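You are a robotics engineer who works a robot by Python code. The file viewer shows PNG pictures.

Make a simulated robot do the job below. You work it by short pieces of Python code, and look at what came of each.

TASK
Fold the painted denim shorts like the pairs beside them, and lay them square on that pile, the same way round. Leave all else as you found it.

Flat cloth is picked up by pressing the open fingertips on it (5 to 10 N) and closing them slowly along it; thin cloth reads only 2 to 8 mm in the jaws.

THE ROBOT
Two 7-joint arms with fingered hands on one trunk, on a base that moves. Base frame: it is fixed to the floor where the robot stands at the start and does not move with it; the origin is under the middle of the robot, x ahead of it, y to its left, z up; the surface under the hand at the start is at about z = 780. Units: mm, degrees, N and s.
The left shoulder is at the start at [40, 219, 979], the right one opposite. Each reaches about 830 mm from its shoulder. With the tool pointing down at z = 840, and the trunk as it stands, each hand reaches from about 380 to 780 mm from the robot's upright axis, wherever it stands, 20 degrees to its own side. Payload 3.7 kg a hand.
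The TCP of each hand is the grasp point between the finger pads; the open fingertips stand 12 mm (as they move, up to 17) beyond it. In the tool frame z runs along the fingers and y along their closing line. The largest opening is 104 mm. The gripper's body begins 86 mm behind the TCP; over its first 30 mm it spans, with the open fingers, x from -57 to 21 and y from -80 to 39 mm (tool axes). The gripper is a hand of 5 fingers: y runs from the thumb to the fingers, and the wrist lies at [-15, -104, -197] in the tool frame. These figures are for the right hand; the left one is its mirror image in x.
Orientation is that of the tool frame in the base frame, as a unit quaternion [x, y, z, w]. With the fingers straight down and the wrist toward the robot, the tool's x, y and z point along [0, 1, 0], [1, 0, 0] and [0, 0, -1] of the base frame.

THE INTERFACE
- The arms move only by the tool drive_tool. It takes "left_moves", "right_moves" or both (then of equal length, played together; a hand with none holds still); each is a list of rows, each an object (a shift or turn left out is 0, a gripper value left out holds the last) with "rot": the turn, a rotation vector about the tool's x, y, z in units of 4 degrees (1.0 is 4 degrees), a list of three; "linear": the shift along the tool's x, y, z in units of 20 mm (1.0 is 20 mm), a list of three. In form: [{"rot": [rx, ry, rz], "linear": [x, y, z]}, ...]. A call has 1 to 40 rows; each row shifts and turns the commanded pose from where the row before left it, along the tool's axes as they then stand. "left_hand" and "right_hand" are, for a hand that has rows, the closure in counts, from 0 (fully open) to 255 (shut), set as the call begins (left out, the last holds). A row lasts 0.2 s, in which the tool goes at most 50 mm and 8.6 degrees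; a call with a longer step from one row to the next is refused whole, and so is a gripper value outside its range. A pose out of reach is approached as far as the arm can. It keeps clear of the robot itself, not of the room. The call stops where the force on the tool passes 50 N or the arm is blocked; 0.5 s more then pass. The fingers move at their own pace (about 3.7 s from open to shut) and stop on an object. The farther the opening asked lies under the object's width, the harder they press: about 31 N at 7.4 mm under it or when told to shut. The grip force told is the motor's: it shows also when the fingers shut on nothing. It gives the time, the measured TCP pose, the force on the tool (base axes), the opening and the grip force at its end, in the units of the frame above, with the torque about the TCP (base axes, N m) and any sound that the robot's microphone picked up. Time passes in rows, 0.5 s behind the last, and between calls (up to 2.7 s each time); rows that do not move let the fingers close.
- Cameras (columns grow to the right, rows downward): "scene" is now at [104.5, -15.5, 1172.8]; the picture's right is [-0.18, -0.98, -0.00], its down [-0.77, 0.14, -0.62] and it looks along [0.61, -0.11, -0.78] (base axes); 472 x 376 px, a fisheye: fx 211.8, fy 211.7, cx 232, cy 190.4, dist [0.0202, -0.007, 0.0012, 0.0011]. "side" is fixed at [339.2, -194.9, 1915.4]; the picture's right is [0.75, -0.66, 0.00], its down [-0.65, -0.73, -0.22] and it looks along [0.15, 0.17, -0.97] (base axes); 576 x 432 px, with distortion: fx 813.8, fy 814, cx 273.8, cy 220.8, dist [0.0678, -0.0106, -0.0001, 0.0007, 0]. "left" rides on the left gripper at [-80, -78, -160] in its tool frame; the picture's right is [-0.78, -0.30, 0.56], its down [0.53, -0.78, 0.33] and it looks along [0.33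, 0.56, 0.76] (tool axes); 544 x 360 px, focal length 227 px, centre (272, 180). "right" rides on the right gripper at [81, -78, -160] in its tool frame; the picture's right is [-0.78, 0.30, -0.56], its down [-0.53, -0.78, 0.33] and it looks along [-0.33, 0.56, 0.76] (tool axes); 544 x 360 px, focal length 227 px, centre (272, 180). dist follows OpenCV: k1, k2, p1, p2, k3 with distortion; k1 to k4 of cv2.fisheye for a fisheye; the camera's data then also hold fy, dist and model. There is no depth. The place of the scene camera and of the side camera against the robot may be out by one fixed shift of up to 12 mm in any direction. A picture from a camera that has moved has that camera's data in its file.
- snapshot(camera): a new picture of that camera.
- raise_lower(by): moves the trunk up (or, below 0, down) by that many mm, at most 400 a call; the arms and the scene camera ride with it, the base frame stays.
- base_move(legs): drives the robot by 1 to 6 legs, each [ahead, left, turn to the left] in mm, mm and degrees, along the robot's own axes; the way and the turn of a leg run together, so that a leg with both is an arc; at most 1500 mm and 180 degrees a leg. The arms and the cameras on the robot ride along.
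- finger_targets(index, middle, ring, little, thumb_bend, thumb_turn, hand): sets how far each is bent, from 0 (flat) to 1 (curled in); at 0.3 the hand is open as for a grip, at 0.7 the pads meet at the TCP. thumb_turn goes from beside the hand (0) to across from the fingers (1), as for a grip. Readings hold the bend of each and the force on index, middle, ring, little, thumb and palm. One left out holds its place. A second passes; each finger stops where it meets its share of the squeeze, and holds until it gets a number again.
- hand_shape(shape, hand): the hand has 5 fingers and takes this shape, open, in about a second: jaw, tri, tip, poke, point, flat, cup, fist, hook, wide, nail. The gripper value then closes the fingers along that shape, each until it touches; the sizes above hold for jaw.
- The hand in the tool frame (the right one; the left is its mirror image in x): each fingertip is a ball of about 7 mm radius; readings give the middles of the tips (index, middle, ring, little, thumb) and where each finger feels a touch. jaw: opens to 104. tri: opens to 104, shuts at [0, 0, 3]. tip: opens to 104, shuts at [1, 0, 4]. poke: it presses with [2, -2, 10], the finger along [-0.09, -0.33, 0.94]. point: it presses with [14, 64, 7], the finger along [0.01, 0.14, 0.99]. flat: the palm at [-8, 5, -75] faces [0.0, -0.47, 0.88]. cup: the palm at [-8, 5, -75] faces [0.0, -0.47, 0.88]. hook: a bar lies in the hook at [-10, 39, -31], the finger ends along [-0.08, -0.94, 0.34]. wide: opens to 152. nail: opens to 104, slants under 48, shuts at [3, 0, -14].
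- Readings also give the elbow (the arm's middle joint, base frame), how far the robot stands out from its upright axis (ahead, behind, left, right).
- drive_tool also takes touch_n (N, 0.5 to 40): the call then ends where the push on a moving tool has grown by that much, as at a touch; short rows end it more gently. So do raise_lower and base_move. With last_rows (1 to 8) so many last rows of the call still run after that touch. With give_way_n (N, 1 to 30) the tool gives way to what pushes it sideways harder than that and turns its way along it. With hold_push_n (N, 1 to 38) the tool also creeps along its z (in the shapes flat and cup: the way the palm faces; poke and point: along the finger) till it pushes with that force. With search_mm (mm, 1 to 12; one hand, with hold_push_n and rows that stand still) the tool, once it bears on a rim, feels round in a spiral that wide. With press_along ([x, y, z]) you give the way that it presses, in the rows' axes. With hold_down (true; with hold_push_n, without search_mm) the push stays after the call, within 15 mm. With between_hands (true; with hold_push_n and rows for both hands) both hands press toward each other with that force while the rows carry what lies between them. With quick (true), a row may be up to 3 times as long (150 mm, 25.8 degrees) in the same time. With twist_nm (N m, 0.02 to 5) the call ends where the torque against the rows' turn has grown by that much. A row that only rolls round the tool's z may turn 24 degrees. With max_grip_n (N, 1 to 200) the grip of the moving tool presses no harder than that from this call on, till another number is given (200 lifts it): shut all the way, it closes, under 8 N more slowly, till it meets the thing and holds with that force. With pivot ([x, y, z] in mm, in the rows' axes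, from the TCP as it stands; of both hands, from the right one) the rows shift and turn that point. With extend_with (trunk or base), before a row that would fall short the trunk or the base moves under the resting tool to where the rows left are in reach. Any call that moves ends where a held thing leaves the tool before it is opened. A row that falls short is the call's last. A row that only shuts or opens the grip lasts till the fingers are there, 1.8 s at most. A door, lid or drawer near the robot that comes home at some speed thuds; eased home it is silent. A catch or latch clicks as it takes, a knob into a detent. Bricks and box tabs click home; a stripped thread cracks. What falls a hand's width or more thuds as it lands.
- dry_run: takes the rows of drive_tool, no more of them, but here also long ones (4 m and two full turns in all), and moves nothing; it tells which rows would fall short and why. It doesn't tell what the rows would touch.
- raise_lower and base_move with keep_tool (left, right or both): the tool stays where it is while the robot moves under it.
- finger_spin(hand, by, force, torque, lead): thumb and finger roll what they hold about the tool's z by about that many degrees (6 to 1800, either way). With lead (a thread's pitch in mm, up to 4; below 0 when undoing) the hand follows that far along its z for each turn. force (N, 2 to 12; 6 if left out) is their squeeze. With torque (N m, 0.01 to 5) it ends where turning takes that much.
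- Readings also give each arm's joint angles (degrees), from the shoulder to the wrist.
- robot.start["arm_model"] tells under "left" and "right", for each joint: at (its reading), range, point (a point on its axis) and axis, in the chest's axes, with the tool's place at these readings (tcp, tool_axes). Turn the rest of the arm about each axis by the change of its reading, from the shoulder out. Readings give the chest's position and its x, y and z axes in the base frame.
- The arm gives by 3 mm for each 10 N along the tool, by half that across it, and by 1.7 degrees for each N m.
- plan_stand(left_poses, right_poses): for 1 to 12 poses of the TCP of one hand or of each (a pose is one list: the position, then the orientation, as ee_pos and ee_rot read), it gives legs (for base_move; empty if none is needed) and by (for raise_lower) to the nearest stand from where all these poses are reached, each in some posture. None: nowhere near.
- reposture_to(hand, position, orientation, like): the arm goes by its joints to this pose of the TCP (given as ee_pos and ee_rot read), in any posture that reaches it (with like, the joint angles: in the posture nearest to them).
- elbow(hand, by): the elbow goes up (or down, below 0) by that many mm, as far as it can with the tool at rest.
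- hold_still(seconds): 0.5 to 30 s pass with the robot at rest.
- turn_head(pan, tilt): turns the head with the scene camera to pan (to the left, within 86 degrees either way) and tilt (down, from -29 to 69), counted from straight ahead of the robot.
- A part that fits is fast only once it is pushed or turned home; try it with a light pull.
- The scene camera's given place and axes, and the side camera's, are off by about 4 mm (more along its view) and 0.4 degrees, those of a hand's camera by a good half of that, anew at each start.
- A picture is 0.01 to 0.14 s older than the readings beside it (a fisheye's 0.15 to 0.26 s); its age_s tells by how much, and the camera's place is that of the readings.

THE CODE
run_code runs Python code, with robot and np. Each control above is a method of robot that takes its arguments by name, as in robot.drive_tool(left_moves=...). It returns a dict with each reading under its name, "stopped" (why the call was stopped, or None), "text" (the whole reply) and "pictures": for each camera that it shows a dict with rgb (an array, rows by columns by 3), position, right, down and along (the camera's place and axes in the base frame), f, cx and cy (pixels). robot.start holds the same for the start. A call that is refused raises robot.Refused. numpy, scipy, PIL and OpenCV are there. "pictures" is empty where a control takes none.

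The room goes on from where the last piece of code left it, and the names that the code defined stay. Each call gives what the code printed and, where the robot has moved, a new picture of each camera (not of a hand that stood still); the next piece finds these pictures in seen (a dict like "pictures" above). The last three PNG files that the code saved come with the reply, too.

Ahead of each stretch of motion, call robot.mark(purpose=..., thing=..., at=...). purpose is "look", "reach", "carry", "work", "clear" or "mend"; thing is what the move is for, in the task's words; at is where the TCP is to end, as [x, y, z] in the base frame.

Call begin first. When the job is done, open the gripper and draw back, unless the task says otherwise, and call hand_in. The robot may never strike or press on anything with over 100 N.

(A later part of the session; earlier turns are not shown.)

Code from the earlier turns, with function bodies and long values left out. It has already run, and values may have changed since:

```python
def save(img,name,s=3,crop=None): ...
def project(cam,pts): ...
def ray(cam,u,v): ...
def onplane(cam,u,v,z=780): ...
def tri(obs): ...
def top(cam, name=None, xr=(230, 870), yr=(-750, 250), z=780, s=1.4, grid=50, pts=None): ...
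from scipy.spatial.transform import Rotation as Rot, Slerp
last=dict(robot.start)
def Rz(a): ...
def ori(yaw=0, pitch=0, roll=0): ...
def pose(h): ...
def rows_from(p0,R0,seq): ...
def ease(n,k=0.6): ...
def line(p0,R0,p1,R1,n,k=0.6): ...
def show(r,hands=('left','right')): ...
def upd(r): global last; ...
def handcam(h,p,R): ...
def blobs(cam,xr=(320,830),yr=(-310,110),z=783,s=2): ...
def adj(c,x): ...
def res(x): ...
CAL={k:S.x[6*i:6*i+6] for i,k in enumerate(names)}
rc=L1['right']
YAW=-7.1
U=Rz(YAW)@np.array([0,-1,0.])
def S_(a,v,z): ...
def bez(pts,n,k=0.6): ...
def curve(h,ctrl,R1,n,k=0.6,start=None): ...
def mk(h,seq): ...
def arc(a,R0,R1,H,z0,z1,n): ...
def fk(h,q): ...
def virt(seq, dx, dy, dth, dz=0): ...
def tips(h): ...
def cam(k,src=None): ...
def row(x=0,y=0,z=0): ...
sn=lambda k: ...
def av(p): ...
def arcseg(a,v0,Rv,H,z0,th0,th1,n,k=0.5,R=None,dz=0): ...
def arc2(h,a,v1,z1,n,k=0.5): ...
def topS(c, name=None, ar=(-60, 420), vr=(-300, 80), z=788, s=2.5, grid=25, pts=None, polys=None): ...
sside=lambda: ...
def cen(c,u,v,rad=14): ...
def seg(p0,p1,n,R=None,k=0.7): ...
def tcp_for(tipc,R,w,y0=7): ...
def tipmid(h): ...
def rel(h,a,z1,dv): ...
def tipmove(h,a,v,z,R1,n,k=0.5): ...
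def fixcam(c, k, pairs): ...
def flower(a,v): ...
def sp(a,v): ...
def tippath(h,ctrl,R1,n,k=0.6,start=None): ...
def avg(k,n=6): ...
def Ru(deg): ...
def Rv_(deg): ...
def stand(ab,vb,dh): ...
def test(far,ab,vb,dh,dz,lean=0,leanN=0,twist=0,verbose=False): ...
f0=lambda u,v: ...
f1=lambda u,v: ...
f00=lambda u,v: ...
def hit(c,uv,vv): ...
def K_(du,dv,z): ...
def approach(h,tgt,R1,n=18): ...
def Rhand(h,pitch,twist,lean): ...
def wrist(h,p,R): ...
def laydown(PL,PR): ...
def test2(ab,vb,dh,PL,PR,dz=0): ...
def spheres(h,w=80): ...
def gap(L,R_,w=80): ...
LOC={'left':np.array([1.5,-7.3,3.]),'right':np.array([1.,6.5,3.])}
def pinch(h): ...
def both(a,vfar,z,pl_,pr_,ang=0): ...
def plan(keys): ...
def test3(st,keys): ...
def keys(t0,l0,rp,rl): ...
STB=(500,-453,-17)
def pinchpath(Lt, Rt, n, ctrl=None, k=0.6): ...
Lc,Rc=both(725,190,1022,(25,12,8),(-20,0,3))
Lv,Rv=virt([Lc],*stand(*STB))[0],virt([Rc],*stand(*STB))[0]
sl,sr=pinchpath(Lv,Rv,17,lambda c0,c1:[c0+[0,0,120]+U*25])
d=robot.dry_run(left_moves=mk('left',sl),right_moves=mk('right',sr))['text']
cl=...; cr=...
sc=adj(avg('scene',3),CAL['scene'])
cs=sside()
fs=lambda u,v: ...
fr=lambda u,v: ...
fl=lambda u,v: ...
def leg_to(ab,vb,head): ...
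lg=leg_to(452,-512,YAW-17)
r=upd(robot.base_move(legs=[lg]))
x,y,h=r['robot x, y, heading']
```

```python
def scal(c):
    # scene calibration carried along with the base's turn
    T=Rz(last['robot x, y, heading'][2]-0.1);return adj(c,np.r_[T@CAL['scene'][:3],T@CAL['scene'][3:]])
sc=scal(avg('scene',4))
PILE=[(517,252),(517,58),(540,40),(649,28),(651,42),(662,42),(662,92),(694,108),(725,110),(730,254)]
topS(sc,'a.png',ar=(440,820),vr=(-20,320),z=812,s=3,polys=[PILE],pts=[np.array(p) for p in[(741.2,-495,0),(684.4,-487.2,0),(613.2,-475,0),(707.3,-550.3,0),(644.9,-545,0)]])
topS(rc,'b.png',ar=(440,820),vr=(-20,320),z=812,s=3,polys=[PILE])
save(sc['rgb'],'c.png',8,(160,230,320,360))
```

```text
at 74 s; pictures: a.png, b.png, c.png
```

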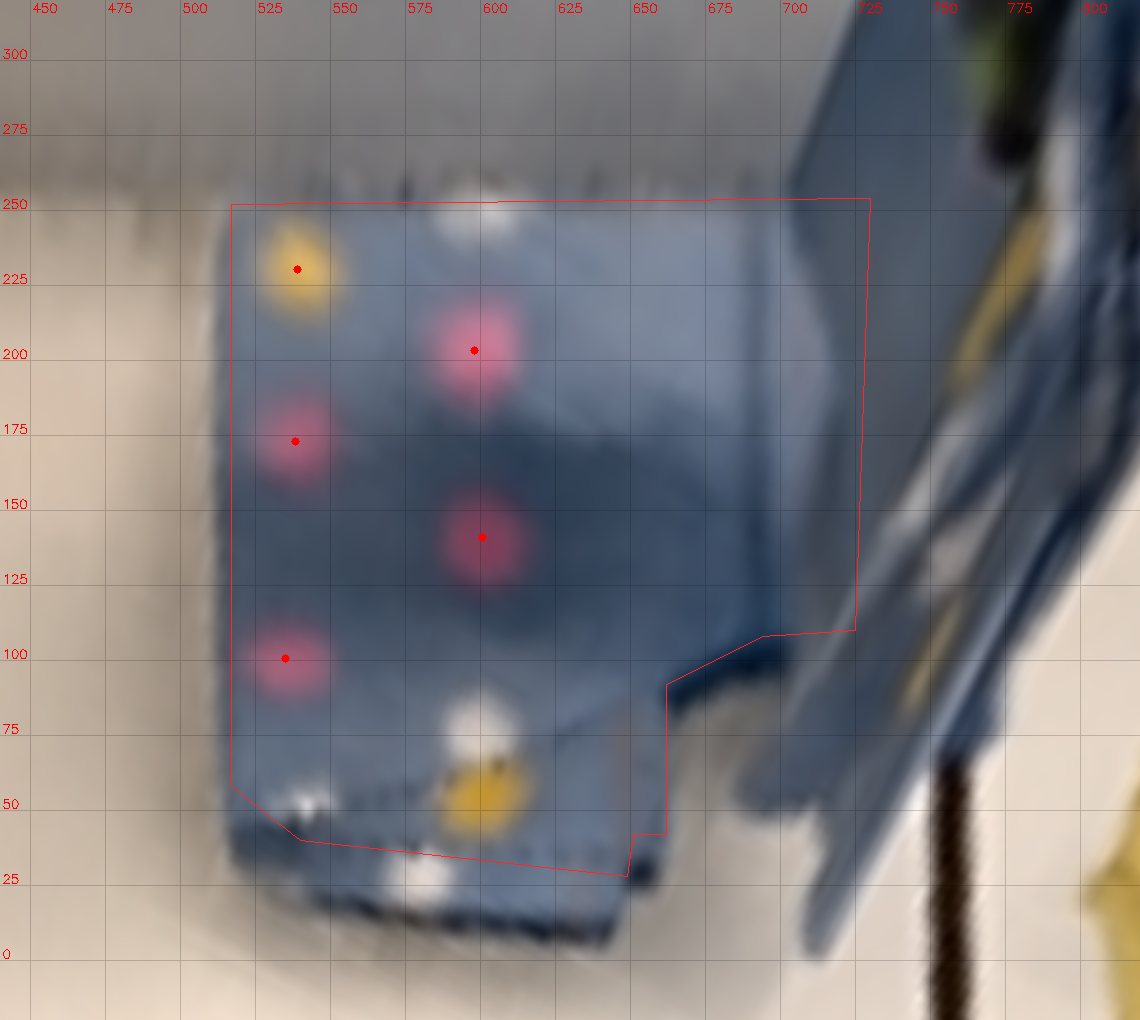

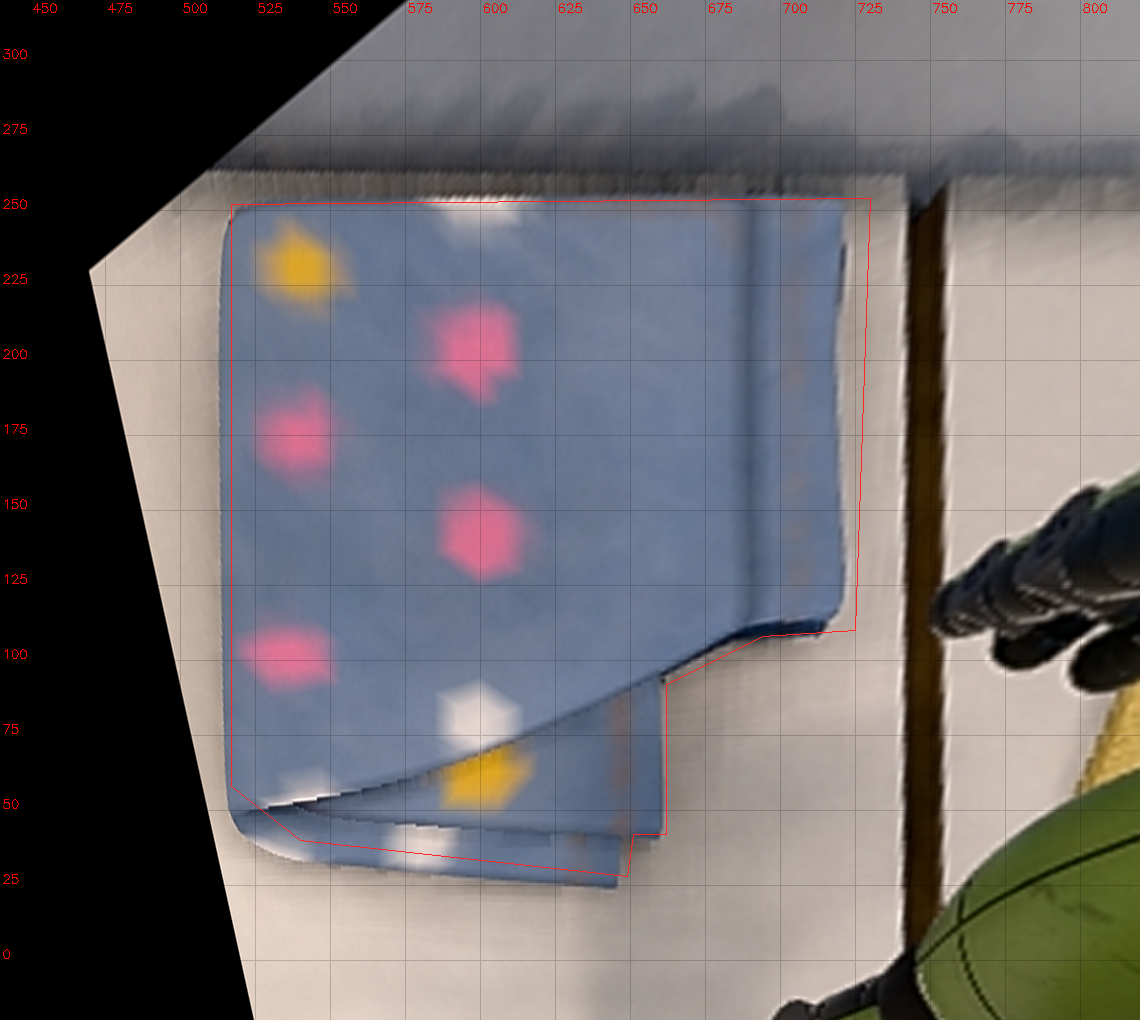

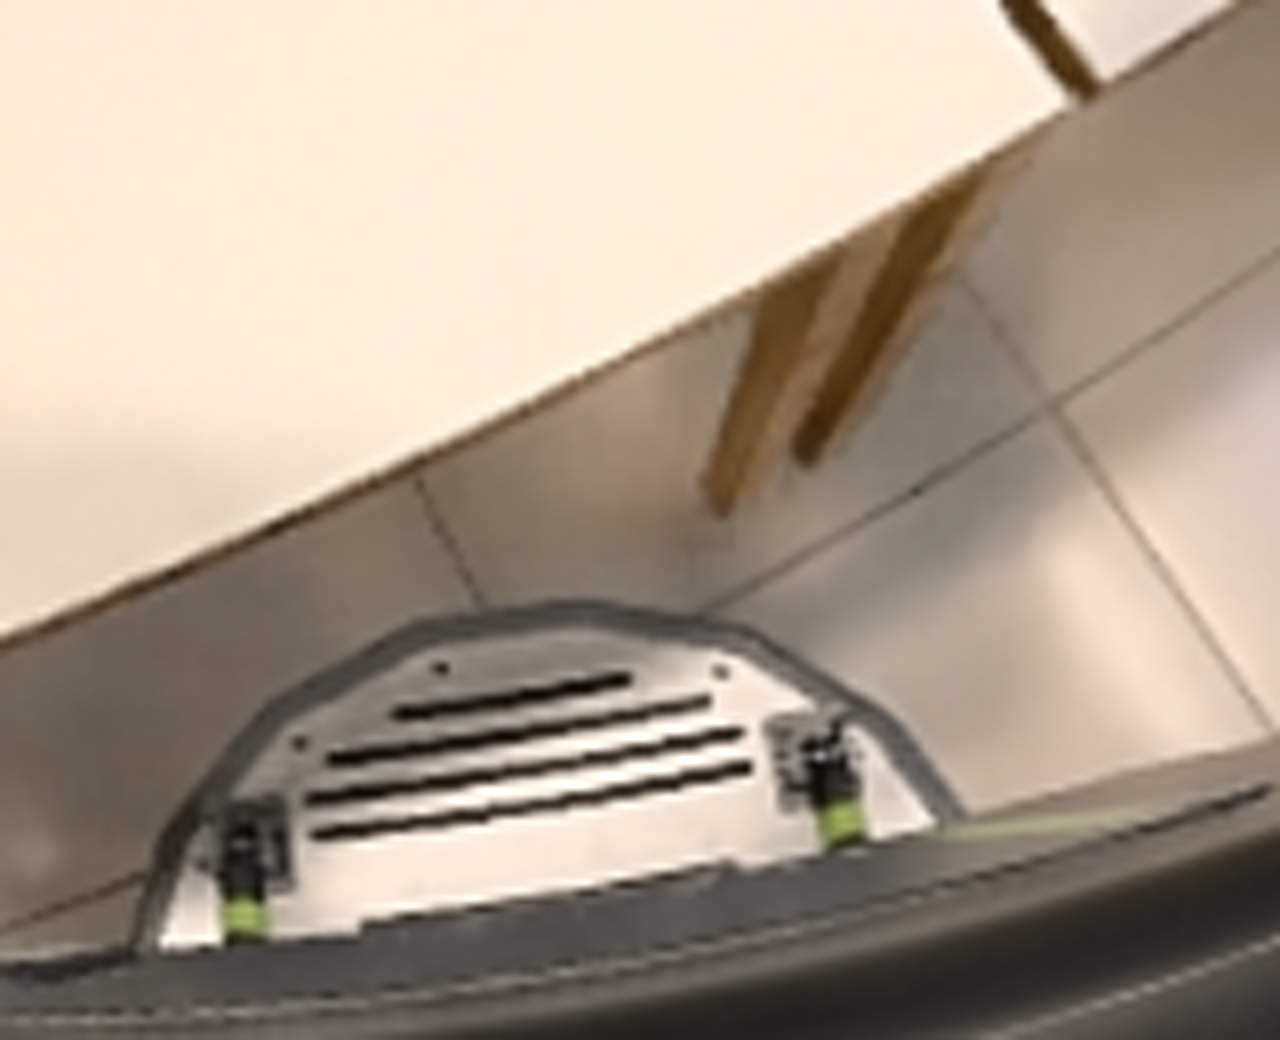

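```python
print('leg corner',av(onplane(sc,160+725/8,230+518/8,0)).round(),[ (z,np.linalg.norm(av(onplane(sc,160+745/8,230+625/8,z))[:2]-[453.4,-515.8]).round()) for z in(100,200,300)])
lg=leg_to(496,-453,YAW-17);print(lg)
r=upd(robot.base_move(legs=[lg]));show(r);x,y,h=r['robot x, y, heading'];print(av([x,y,0]),h)
print('pinches',av(pinch('left')).round(),av(pinch('right')).round())
save(avg('scene',3)['rgb'],'c.png',7,(100,40,280,200))
```

```text
leg corner [ 723. -265.    0.] [(100, np.float64(281.0)), (200, np.float64(266.0)), (300, np.float64(251.0))]
[72.7, -21.7, 1.0]
t 75.9 stopped: None
left [677.3, -675.3, 1028.1] y [ 0.02 -0.9   0.44] z [ 0.16 -0.43 -0.89] F [-3.5, -0.1, -0.2] open 0.0 grip 31.1 ff [0.0, 0.0, 0.0, 0.0, 0.1, 0.1] 
   j [83.1, 13.7, -59.1, 56.2, 90.7, -49.8, -33.7] elb [502.1, -258.8, 1070.1]
right [544.7, -656.1, 1025.8] y [ 0.13  0.93 -0.34] z [ 0.01 -0.34 -0.94] F [2.6, 0.6, -0.9] open 4.3 grip 31.4 ff [0.1, 0.1, 0.1, 0.0, 0.1, 0.0] 
   j [98.6, 13.1, -73.2, 56.3, 100.8, -99.4, -60.4] elb [275.0, -759.1, 1150.1]
[ 494.05630636 -451.99987405    0.        ] -24.1
pinches [ 720.  190. 1022.] [ 718.   54. 1021.]
at 77 s; pictures: scene, right, left, side, c.png
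```

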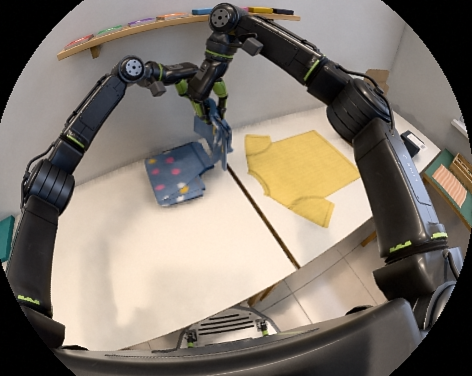

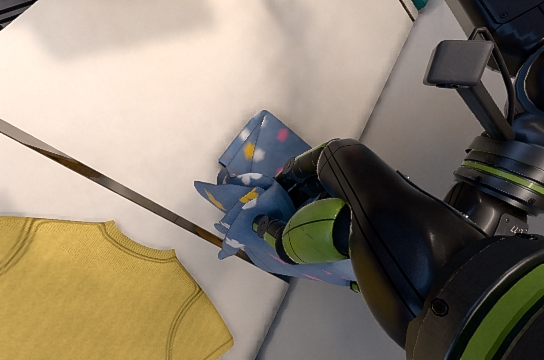

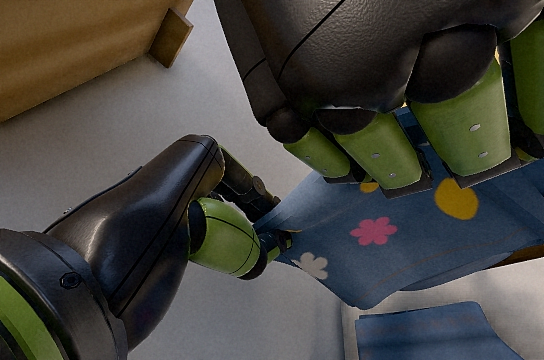

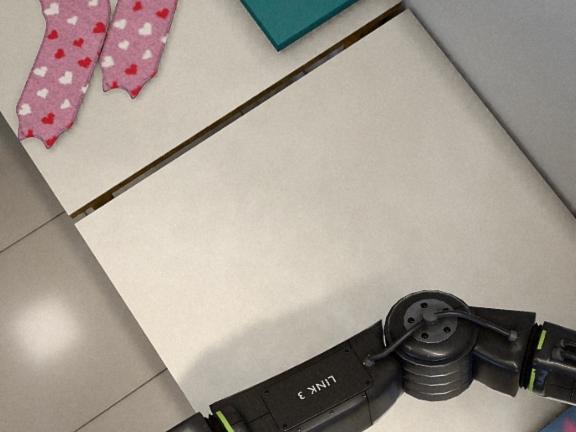

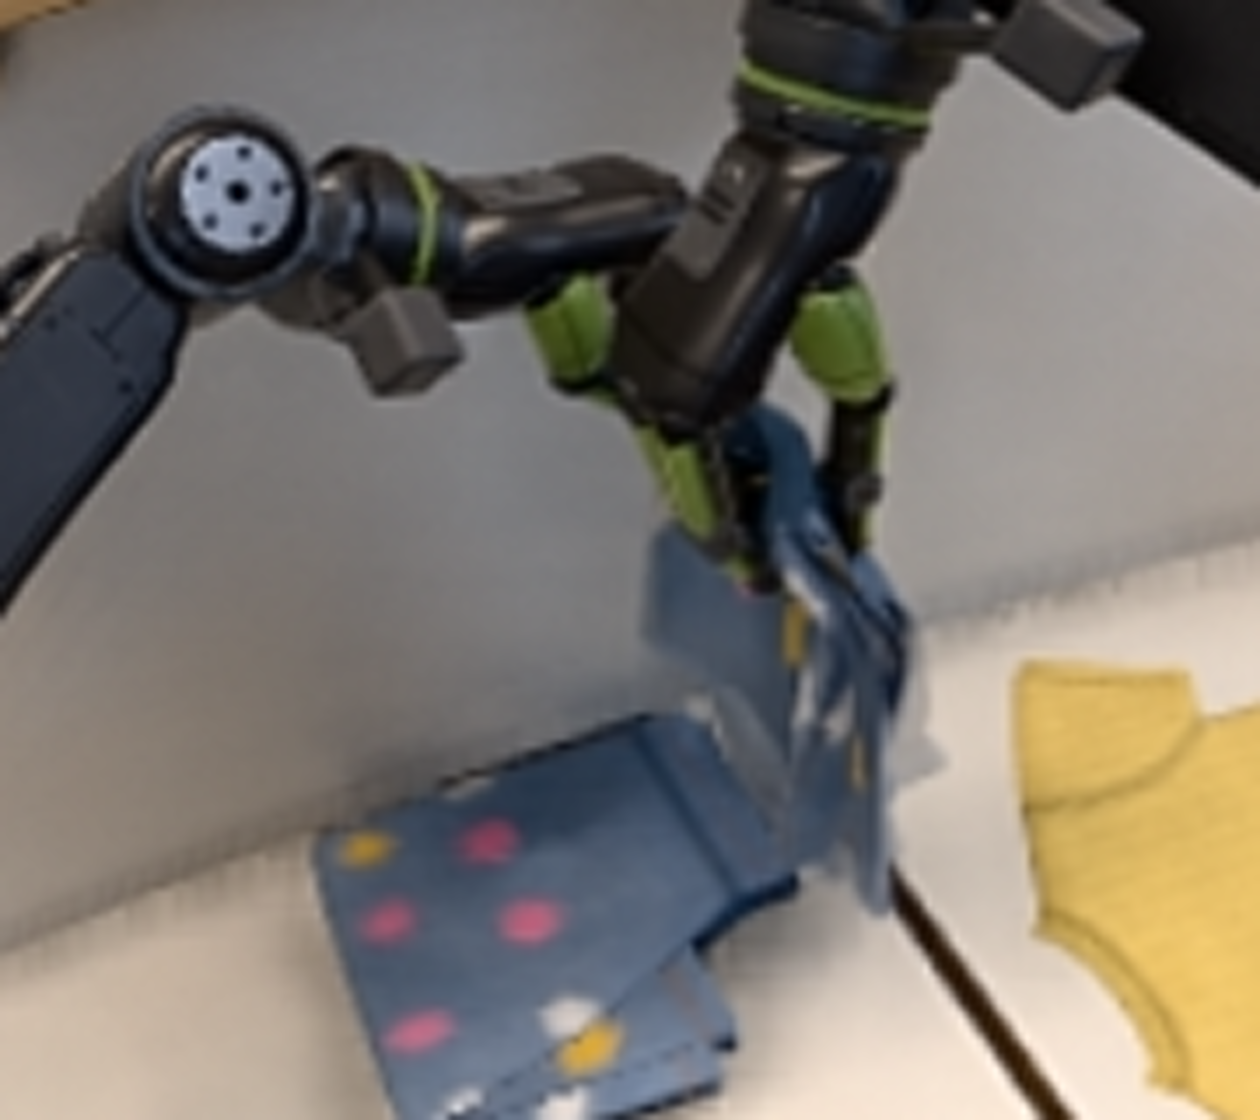

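```python
from scipy.interpolate import CubicSpline, PchipInterpolator
SEP=np.linalg.norm(pinch('left')-pinch('right'))-2.5;print(SEP)
def through(K,n,k=0.5):
    # K: rows of [a,vfar,z, Lpitch,Ltwist,Llean, Rpitch,Rlean, ang]
    K=np.array(K,float);s=np.r_[0,np.cumsum(np.linalg.norm(np.diff(K[:,:3],axis=0),axis=1))];s/=s[-1]
    f=PchipInterpolator(s,K)
    return plan([(q[0],q[1],q[2],tuple(q[3:6]),(q[6],0,q[7]),q[8]) for q in f(np.minimum(ease(n,k),1))])
K=[[719,190,1022,25,12,8,-20,3,0],[745,218,1003,25,14,8,-20,3,0],[735,220,978,25,13,8,-20,3,0],[692,220,939,25,11,7,-20,3,0],[632,220,917,25,9,6,-20,3,0]]
sl,sr=through(K,17)
print(gap(sl,sr,10),[wrist('left',*q).round().tolist() for q in sl[:8:2]])
d=robot.dry_run(left_moves=mk('left',sl),right_moves=mk('right',sr))['text'];print(d.split('\nleft fing')[0])
def views():
    global cl,cr,sc
    cl,cr,sc=sn('left'),sn('right'),scal(avg('scene',3))
    save(cl['rgb'],'a.png',3,(170,0,544,360));save(cr['rgb'],'b.png',3,(60,30,400,360));save(sc['rgb'],'c.png',8,(110,80,270,220))
    print('pinches',av(pinch('left')).round(1),av(pinch('right')).round(1))
if d.startswith('every'):
    robot.mark(purpose='carry',thing='denim shorts laid down folded on the pile',at=[float(x) for x in S_(551,220,840).round()])
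    r=upd(robot.drive_tool(left_moves=mk('left',sl),right_moves=mk('right',sr)));show(r);views()
```

```text
133.36126543914727
[17. 16. 15. 14. 14. 15. 16. 17. 18. 19. 20. 21. 22. 23. 24. 24. 25.] [[555.0, 153.0, 1156.0], [570.0, 164.0, 1149.0], [574.0, 171.0, 1135.0], [562.0, 176.0, 1110.0]]
every row is in reach
t 83.6 stopped: None
left [717.8, -591.6, 923.3] y [-0.01 -0.9   0.44] z [ 0.11 -0.44 -0.89] F [-1.3, -0.5, 0.0] open 0.0 grip 30.9 ff [0.0, 0.1, 0.0, 0.1, 0.0, 0.0] 
   j [70.6, 21.3, -52.1, 53.6, 99.8, -53.3, -55.6] elb [498.9, -211.0, 1008.1]
right [587.3, -574.4, 921.6] y [ 0.13  0.93 -0.34] z [ 0.   -0.35 -0.94] F [0.8, 0.2, -0.1] open 4.3 grip 31.8 ff [0.0, 0.0, 0.0, 0.0, 0.0, 0.0] 
   j [89.8, 1.1, -77.3, 49.5, 94.6, -88.1, -59.1] elb [309.9, -702.1, 1100.3]
pinches [632.4 220.1 917.6] [631.9  86.5 916.5]
at 84 s; pictures: scene, right, left, side, a.png, b.png, c.png
```

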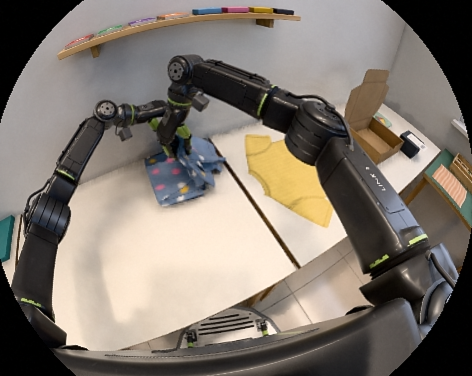

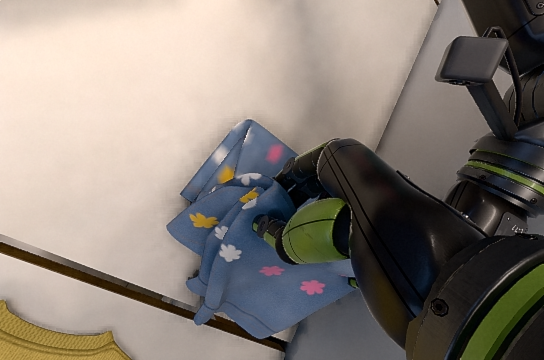

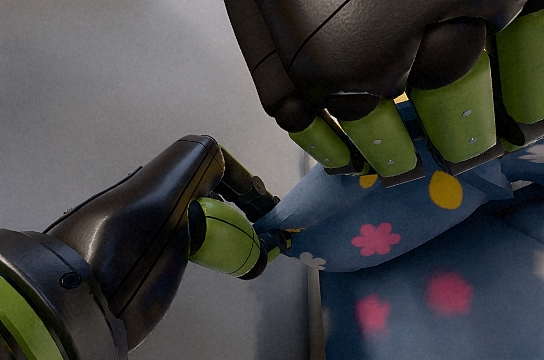

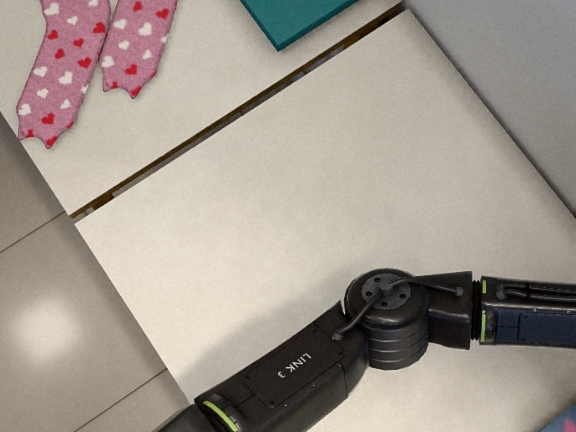

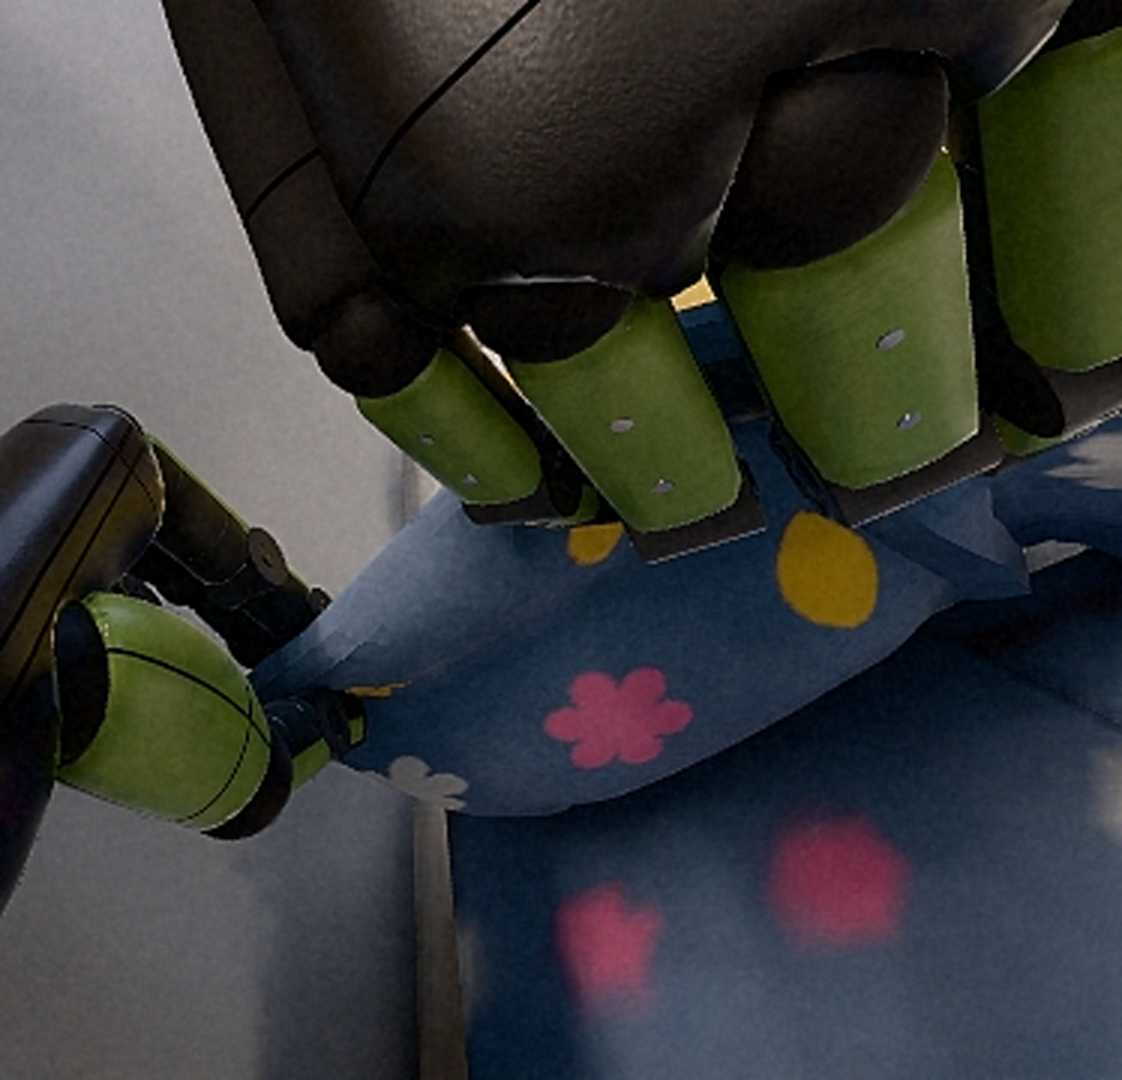

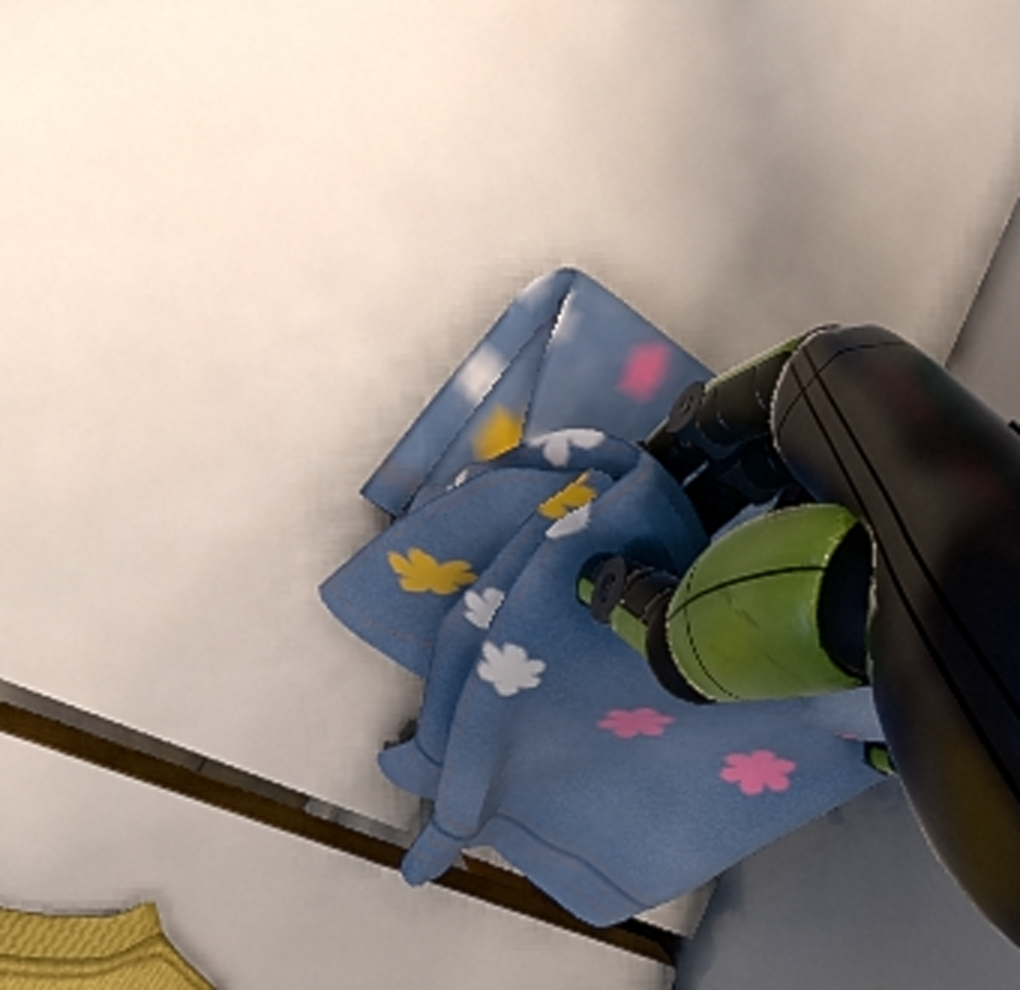

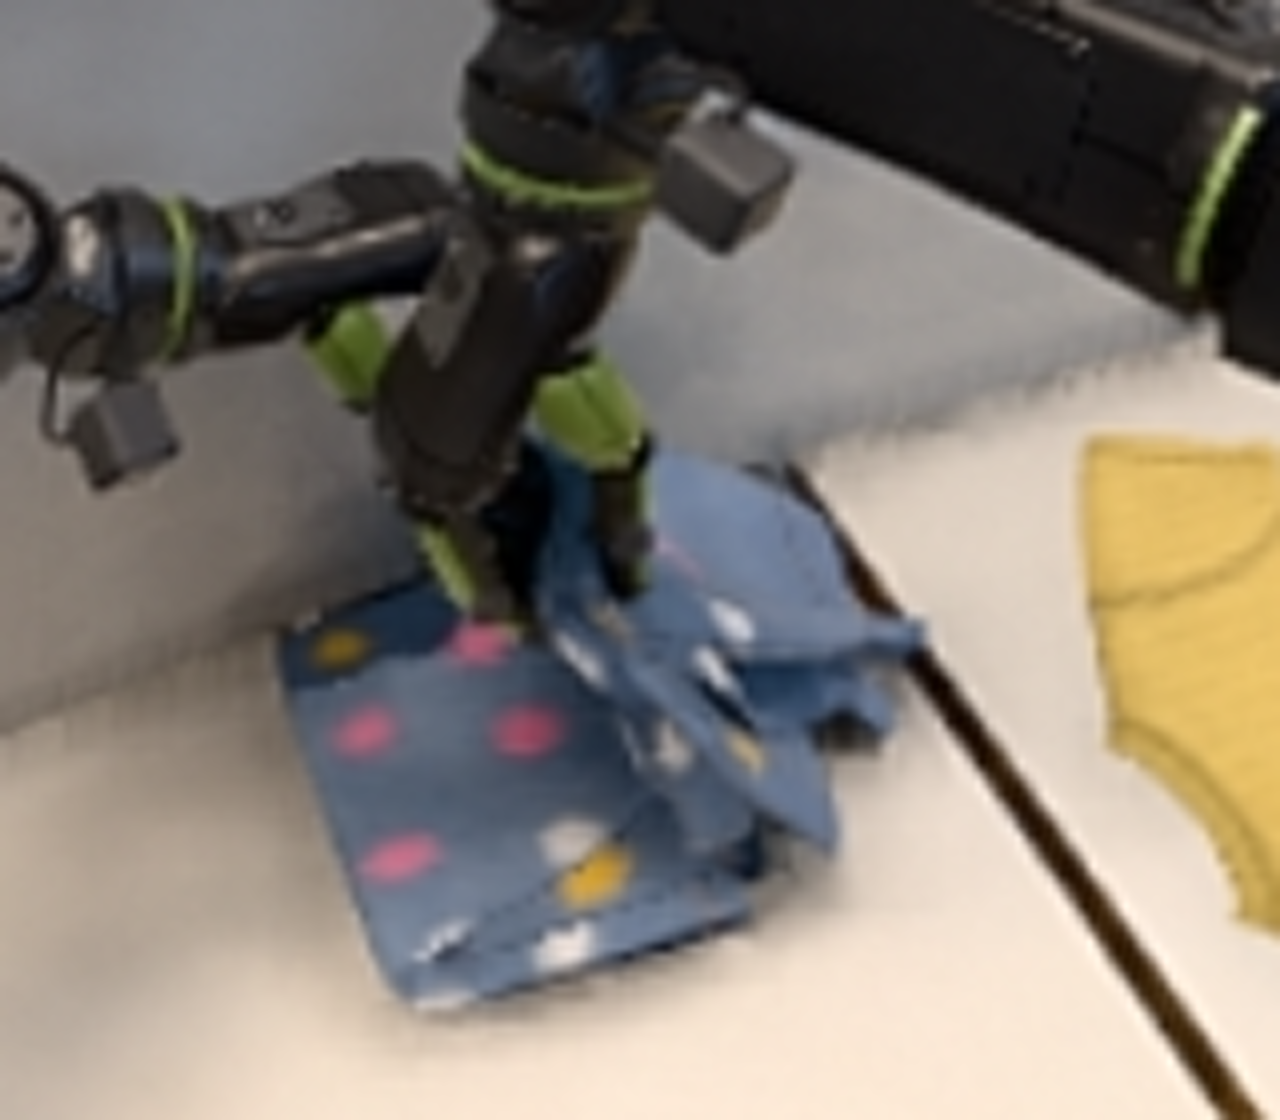

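```python
fs=lambda u,v:(110+u/8-.44,80+v/8-.44)
for nm,o in [('waist far',[(sc,*fs(795,490)),(cr,*fr(605,925))]),('waist near top',[(sc,*fs(922,635)),(cr,*fr(415,885))]),('waist near inner',[(sc,*fs(895,722)),(cr,*fr(385,775))]),('inner hem',[(sc,*fs(833,855)),(cr,*fr(320,592))]),('white',[(sc,*fs(730,622)),(cr,*fr(510,668))]),('pile corner',[(sc,*fs(748,912)),(cr,*fr(360,493))])]:
    p,e=tri(o);print(nm,av(p).round(),np.round(e,1))
topS(cr,'a.png',ar=(480,820),vr=(0,300),z=815,s=3.3,polys=[PILE])
```

```text
waist far [746. 191. 845.] [2. 2.]
waist near top [776. 134. 793.] [0.9 0.9]
waist near inner [747. 102. 782.] [0.3 0.3]
inner hem [690.  35. 797.] [0.4 0.4]
white [676.  86. 882.] [0.7 0.7]
pile corner [650.  27. 794.] [0.2 0.2]
at 84 s; pictures: a.png
```

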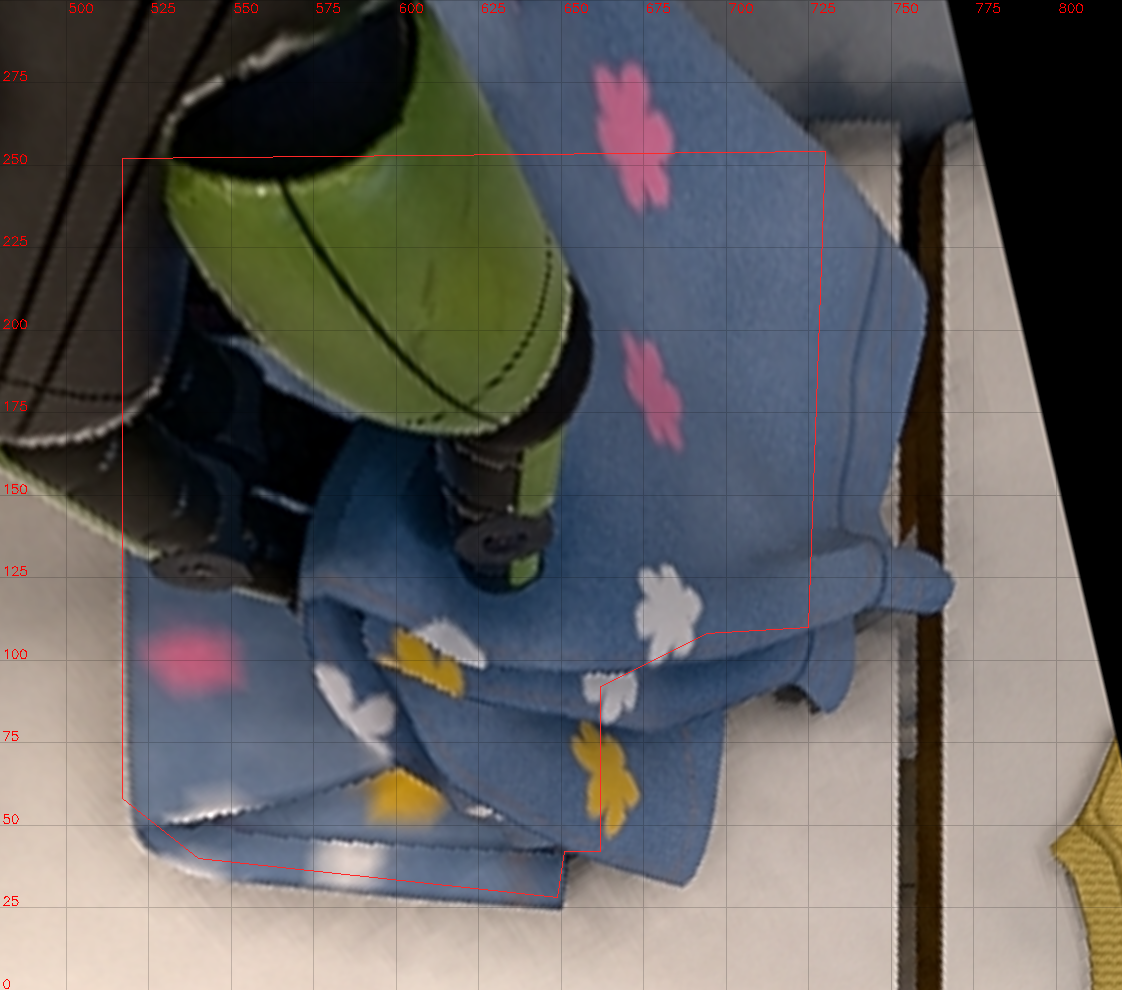

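```python
K=[[632,220,917,25,9,6,-20,3,0],[600,221,886,25,7,5,-20,2,0],[574,221,858,25,5,4,-20,2,0],[559,221,845,25,4,3,-20,1,0]]
sl,sr=through(K,12)
print(gap(sl,sr,10))
d=robot.dry_run(left_moves=mk('left',sl),right_moves=mk('right',sr))['text'];print(d.split('\nleft fing')[0])
if d.startswith('every'):
    r=upd(robot.drive_tool(left_moves=mk('left',sl),right_moves=mk('right',sr)));show(r);views()
    topS(cr,'b.png',ar=(480,820),vr=(0,300),z=820,s=3.3,polys=[PILE])
```

```text
[25. 26. 27. 27. 27. 28. 29. 30. 31. 31. 31. 31.]
every row is in reach
t 86.4 stopped: None
left [727.2, -518.7, 851.2] y [-0.07 -0.9   0.43] z [ 0.02 -0.43 -0.9 ] F [-0.5, -0.7, 0.0] open 0.0 grip 31.2 ff [0.0, 0.0, 0.0, 0.0, 0.0, 0.0] 
   j [64.4, 24.2, -46.3, 44.5, 107.3, -63.7, -73.2] elb [491.2, -190.0, 982.1]
right [597.3, -502.3, 850.4] y [ 0.12  0.93 -0.34] z [-0.02 -0.34 -0.94] F [0.3, 0.1, 0.2] open 4.3 grip 31.5 ff [0.0, 0.0, 0.0, 0.0, 0.0, 0.0] 
   j [85.2, -10.3, -84.0, 39.6, 95.2, -80.5, -58.7] elb [327.1, -640.9, 1072.9]
pinches [559.  220.5 845.4] [559.2  87.3 845.3]
at 86 s; pictures: scene, right, left, side, a.png, c.png, b.png
```

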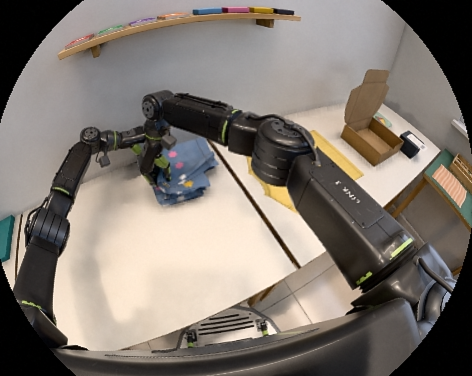

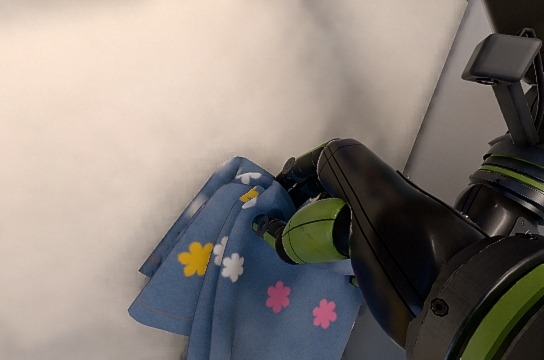

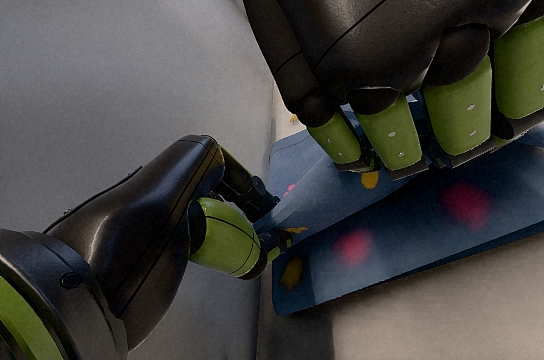

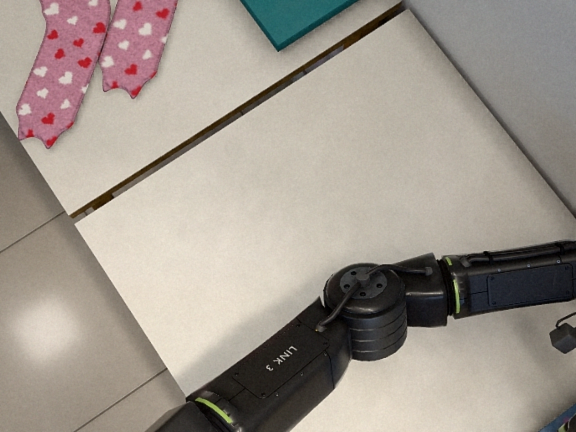

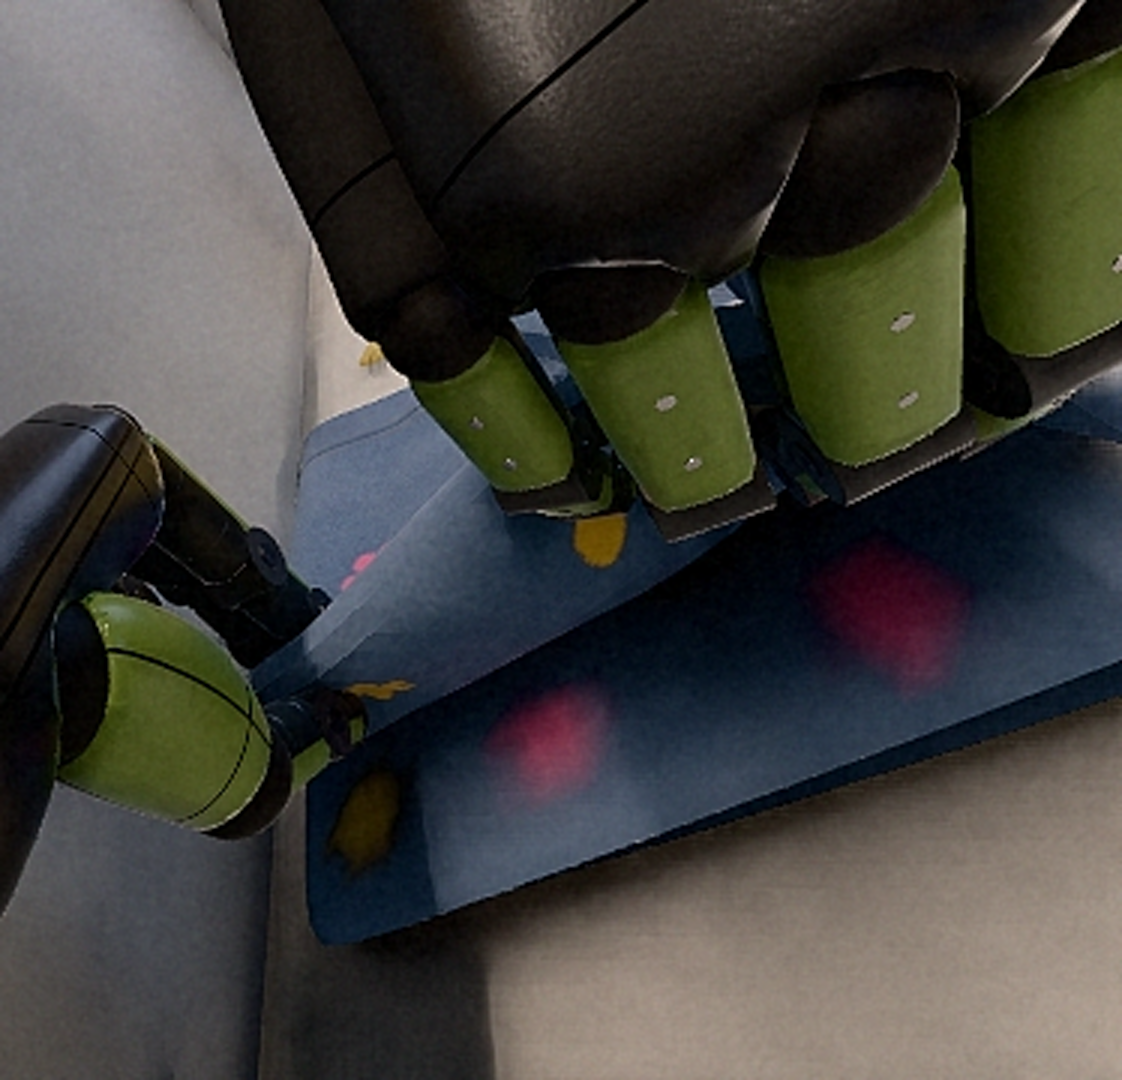

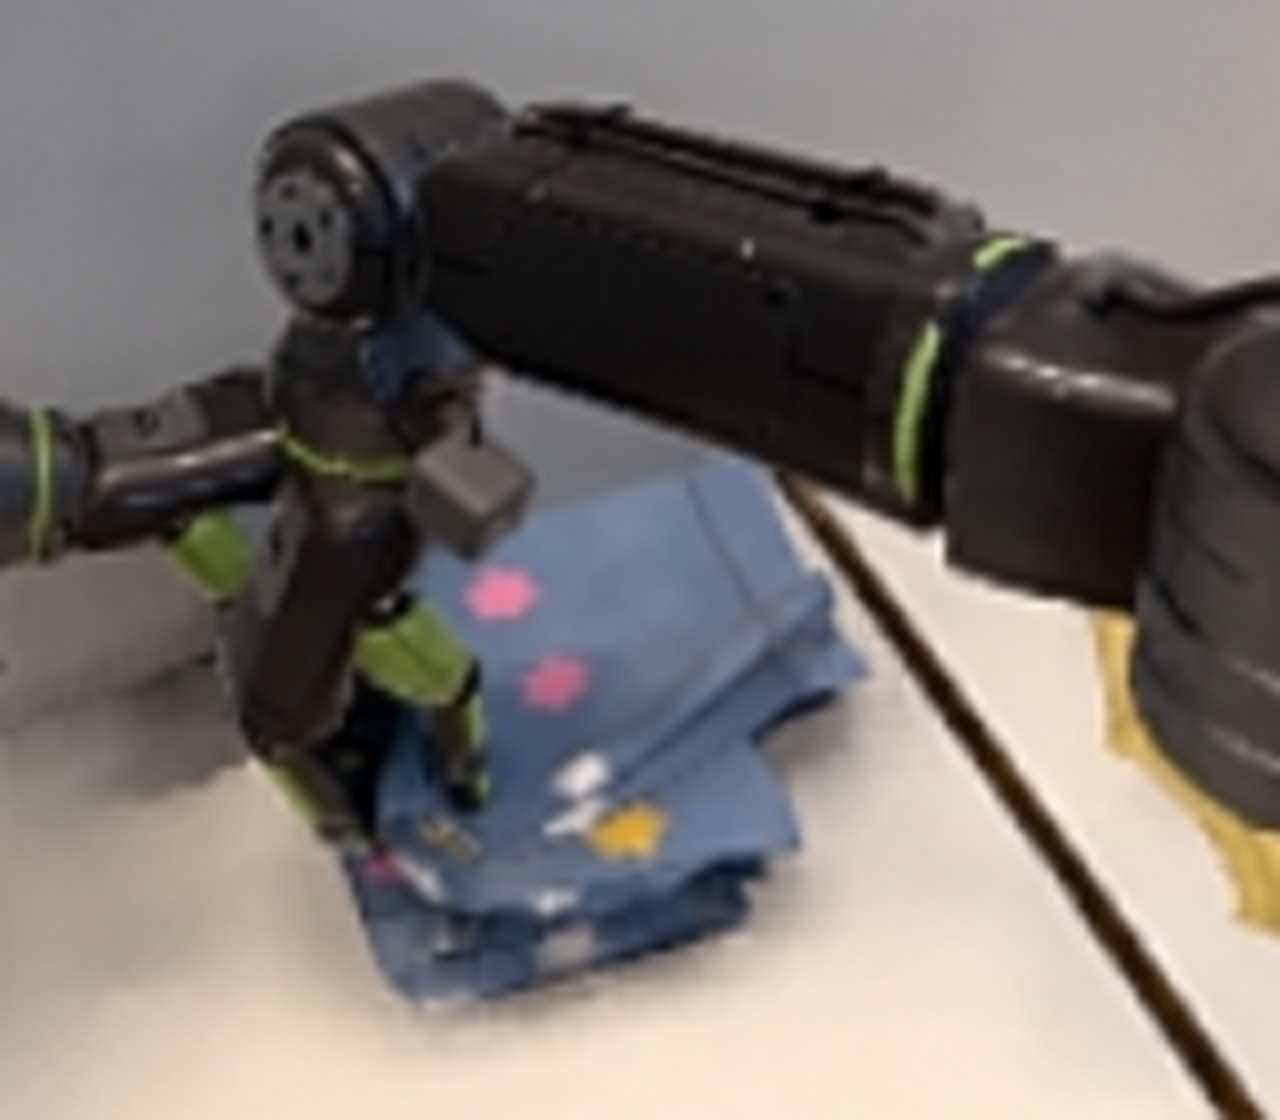

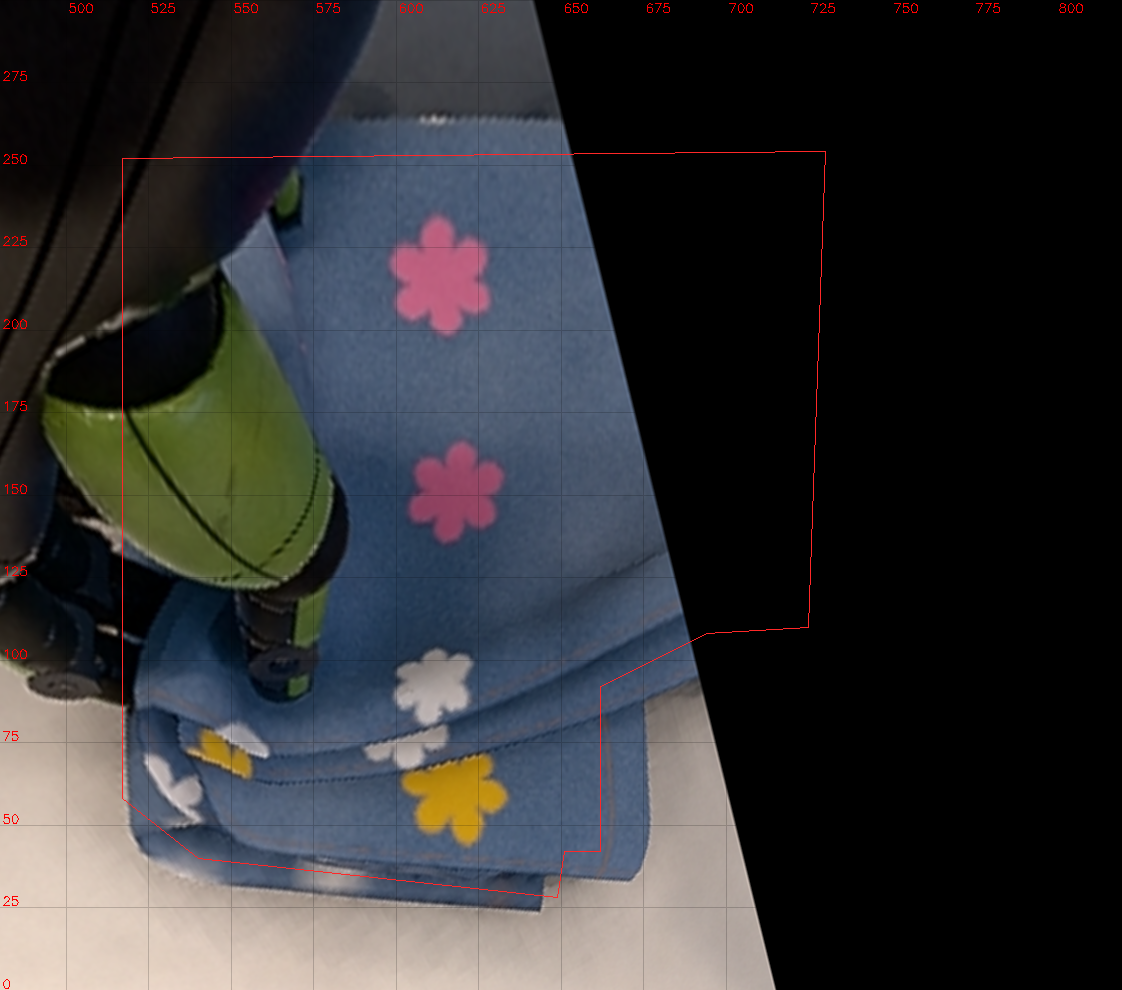

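```python
TG={'p3':av([707.3,-550.3,812]),'p4':av([644.9,-545,812]),'w':av([585.2,-536.1,810]),'y2':av([567.7,-537.7,804])}
for nm,a,b in [('p3',(324,314),(502,595)),('p4',(278,297),(555,683)),('w',(233,267),(582,775)),('y2',(194,259),(628,830))]:
    p,e=tri([(cr,*cen(cr,*a)),(sc,*fs(*b))]);print(nm,av(p).round(1),'target',TG[nm].round(1),np.round(e,1))
print('inner hem',av(tri([(cr,129,315),(sc,*fs(800,848))])[0]).round())
print('waist far',av(tri([(cl,*fl(308,435)),(sc,*fs(752,460))])[0]).round())
for nm,uv,z in [('waist near top',(825,572),830),('waist near inner',(868,675),812),('waist far',(752,460),825)]: print(nm,av(onplane(sc,*fs(*uv),z)).round())
topS(sc,'a.png',ar=(480,820),vr=(0,300),z=825,s=3.3,polys=[PILE])
```

```text
p3 [612.9 210.3 825.3] target [598.3 203.3 812. ] [0.2 0.2]
p4 [617.4 147.6 824.7] target [600.7 140.7 812. ] [0.2 0.2]
w [610.3  88.  831.1] target [599.3  80.4 810. ] [0.4 0.4]
y2 [617.2  56.2 828.5] target [603.   63.2 804. ] [0.4 0.4]
inner hem [678.  38. 806.]
waist far [740. 235. 838.]
waist near top [739. 152. 830.]
waist near inner [736. 104. 812.]
waist far [744. 246. 825.]
at 86 s; pictures: a.png
```

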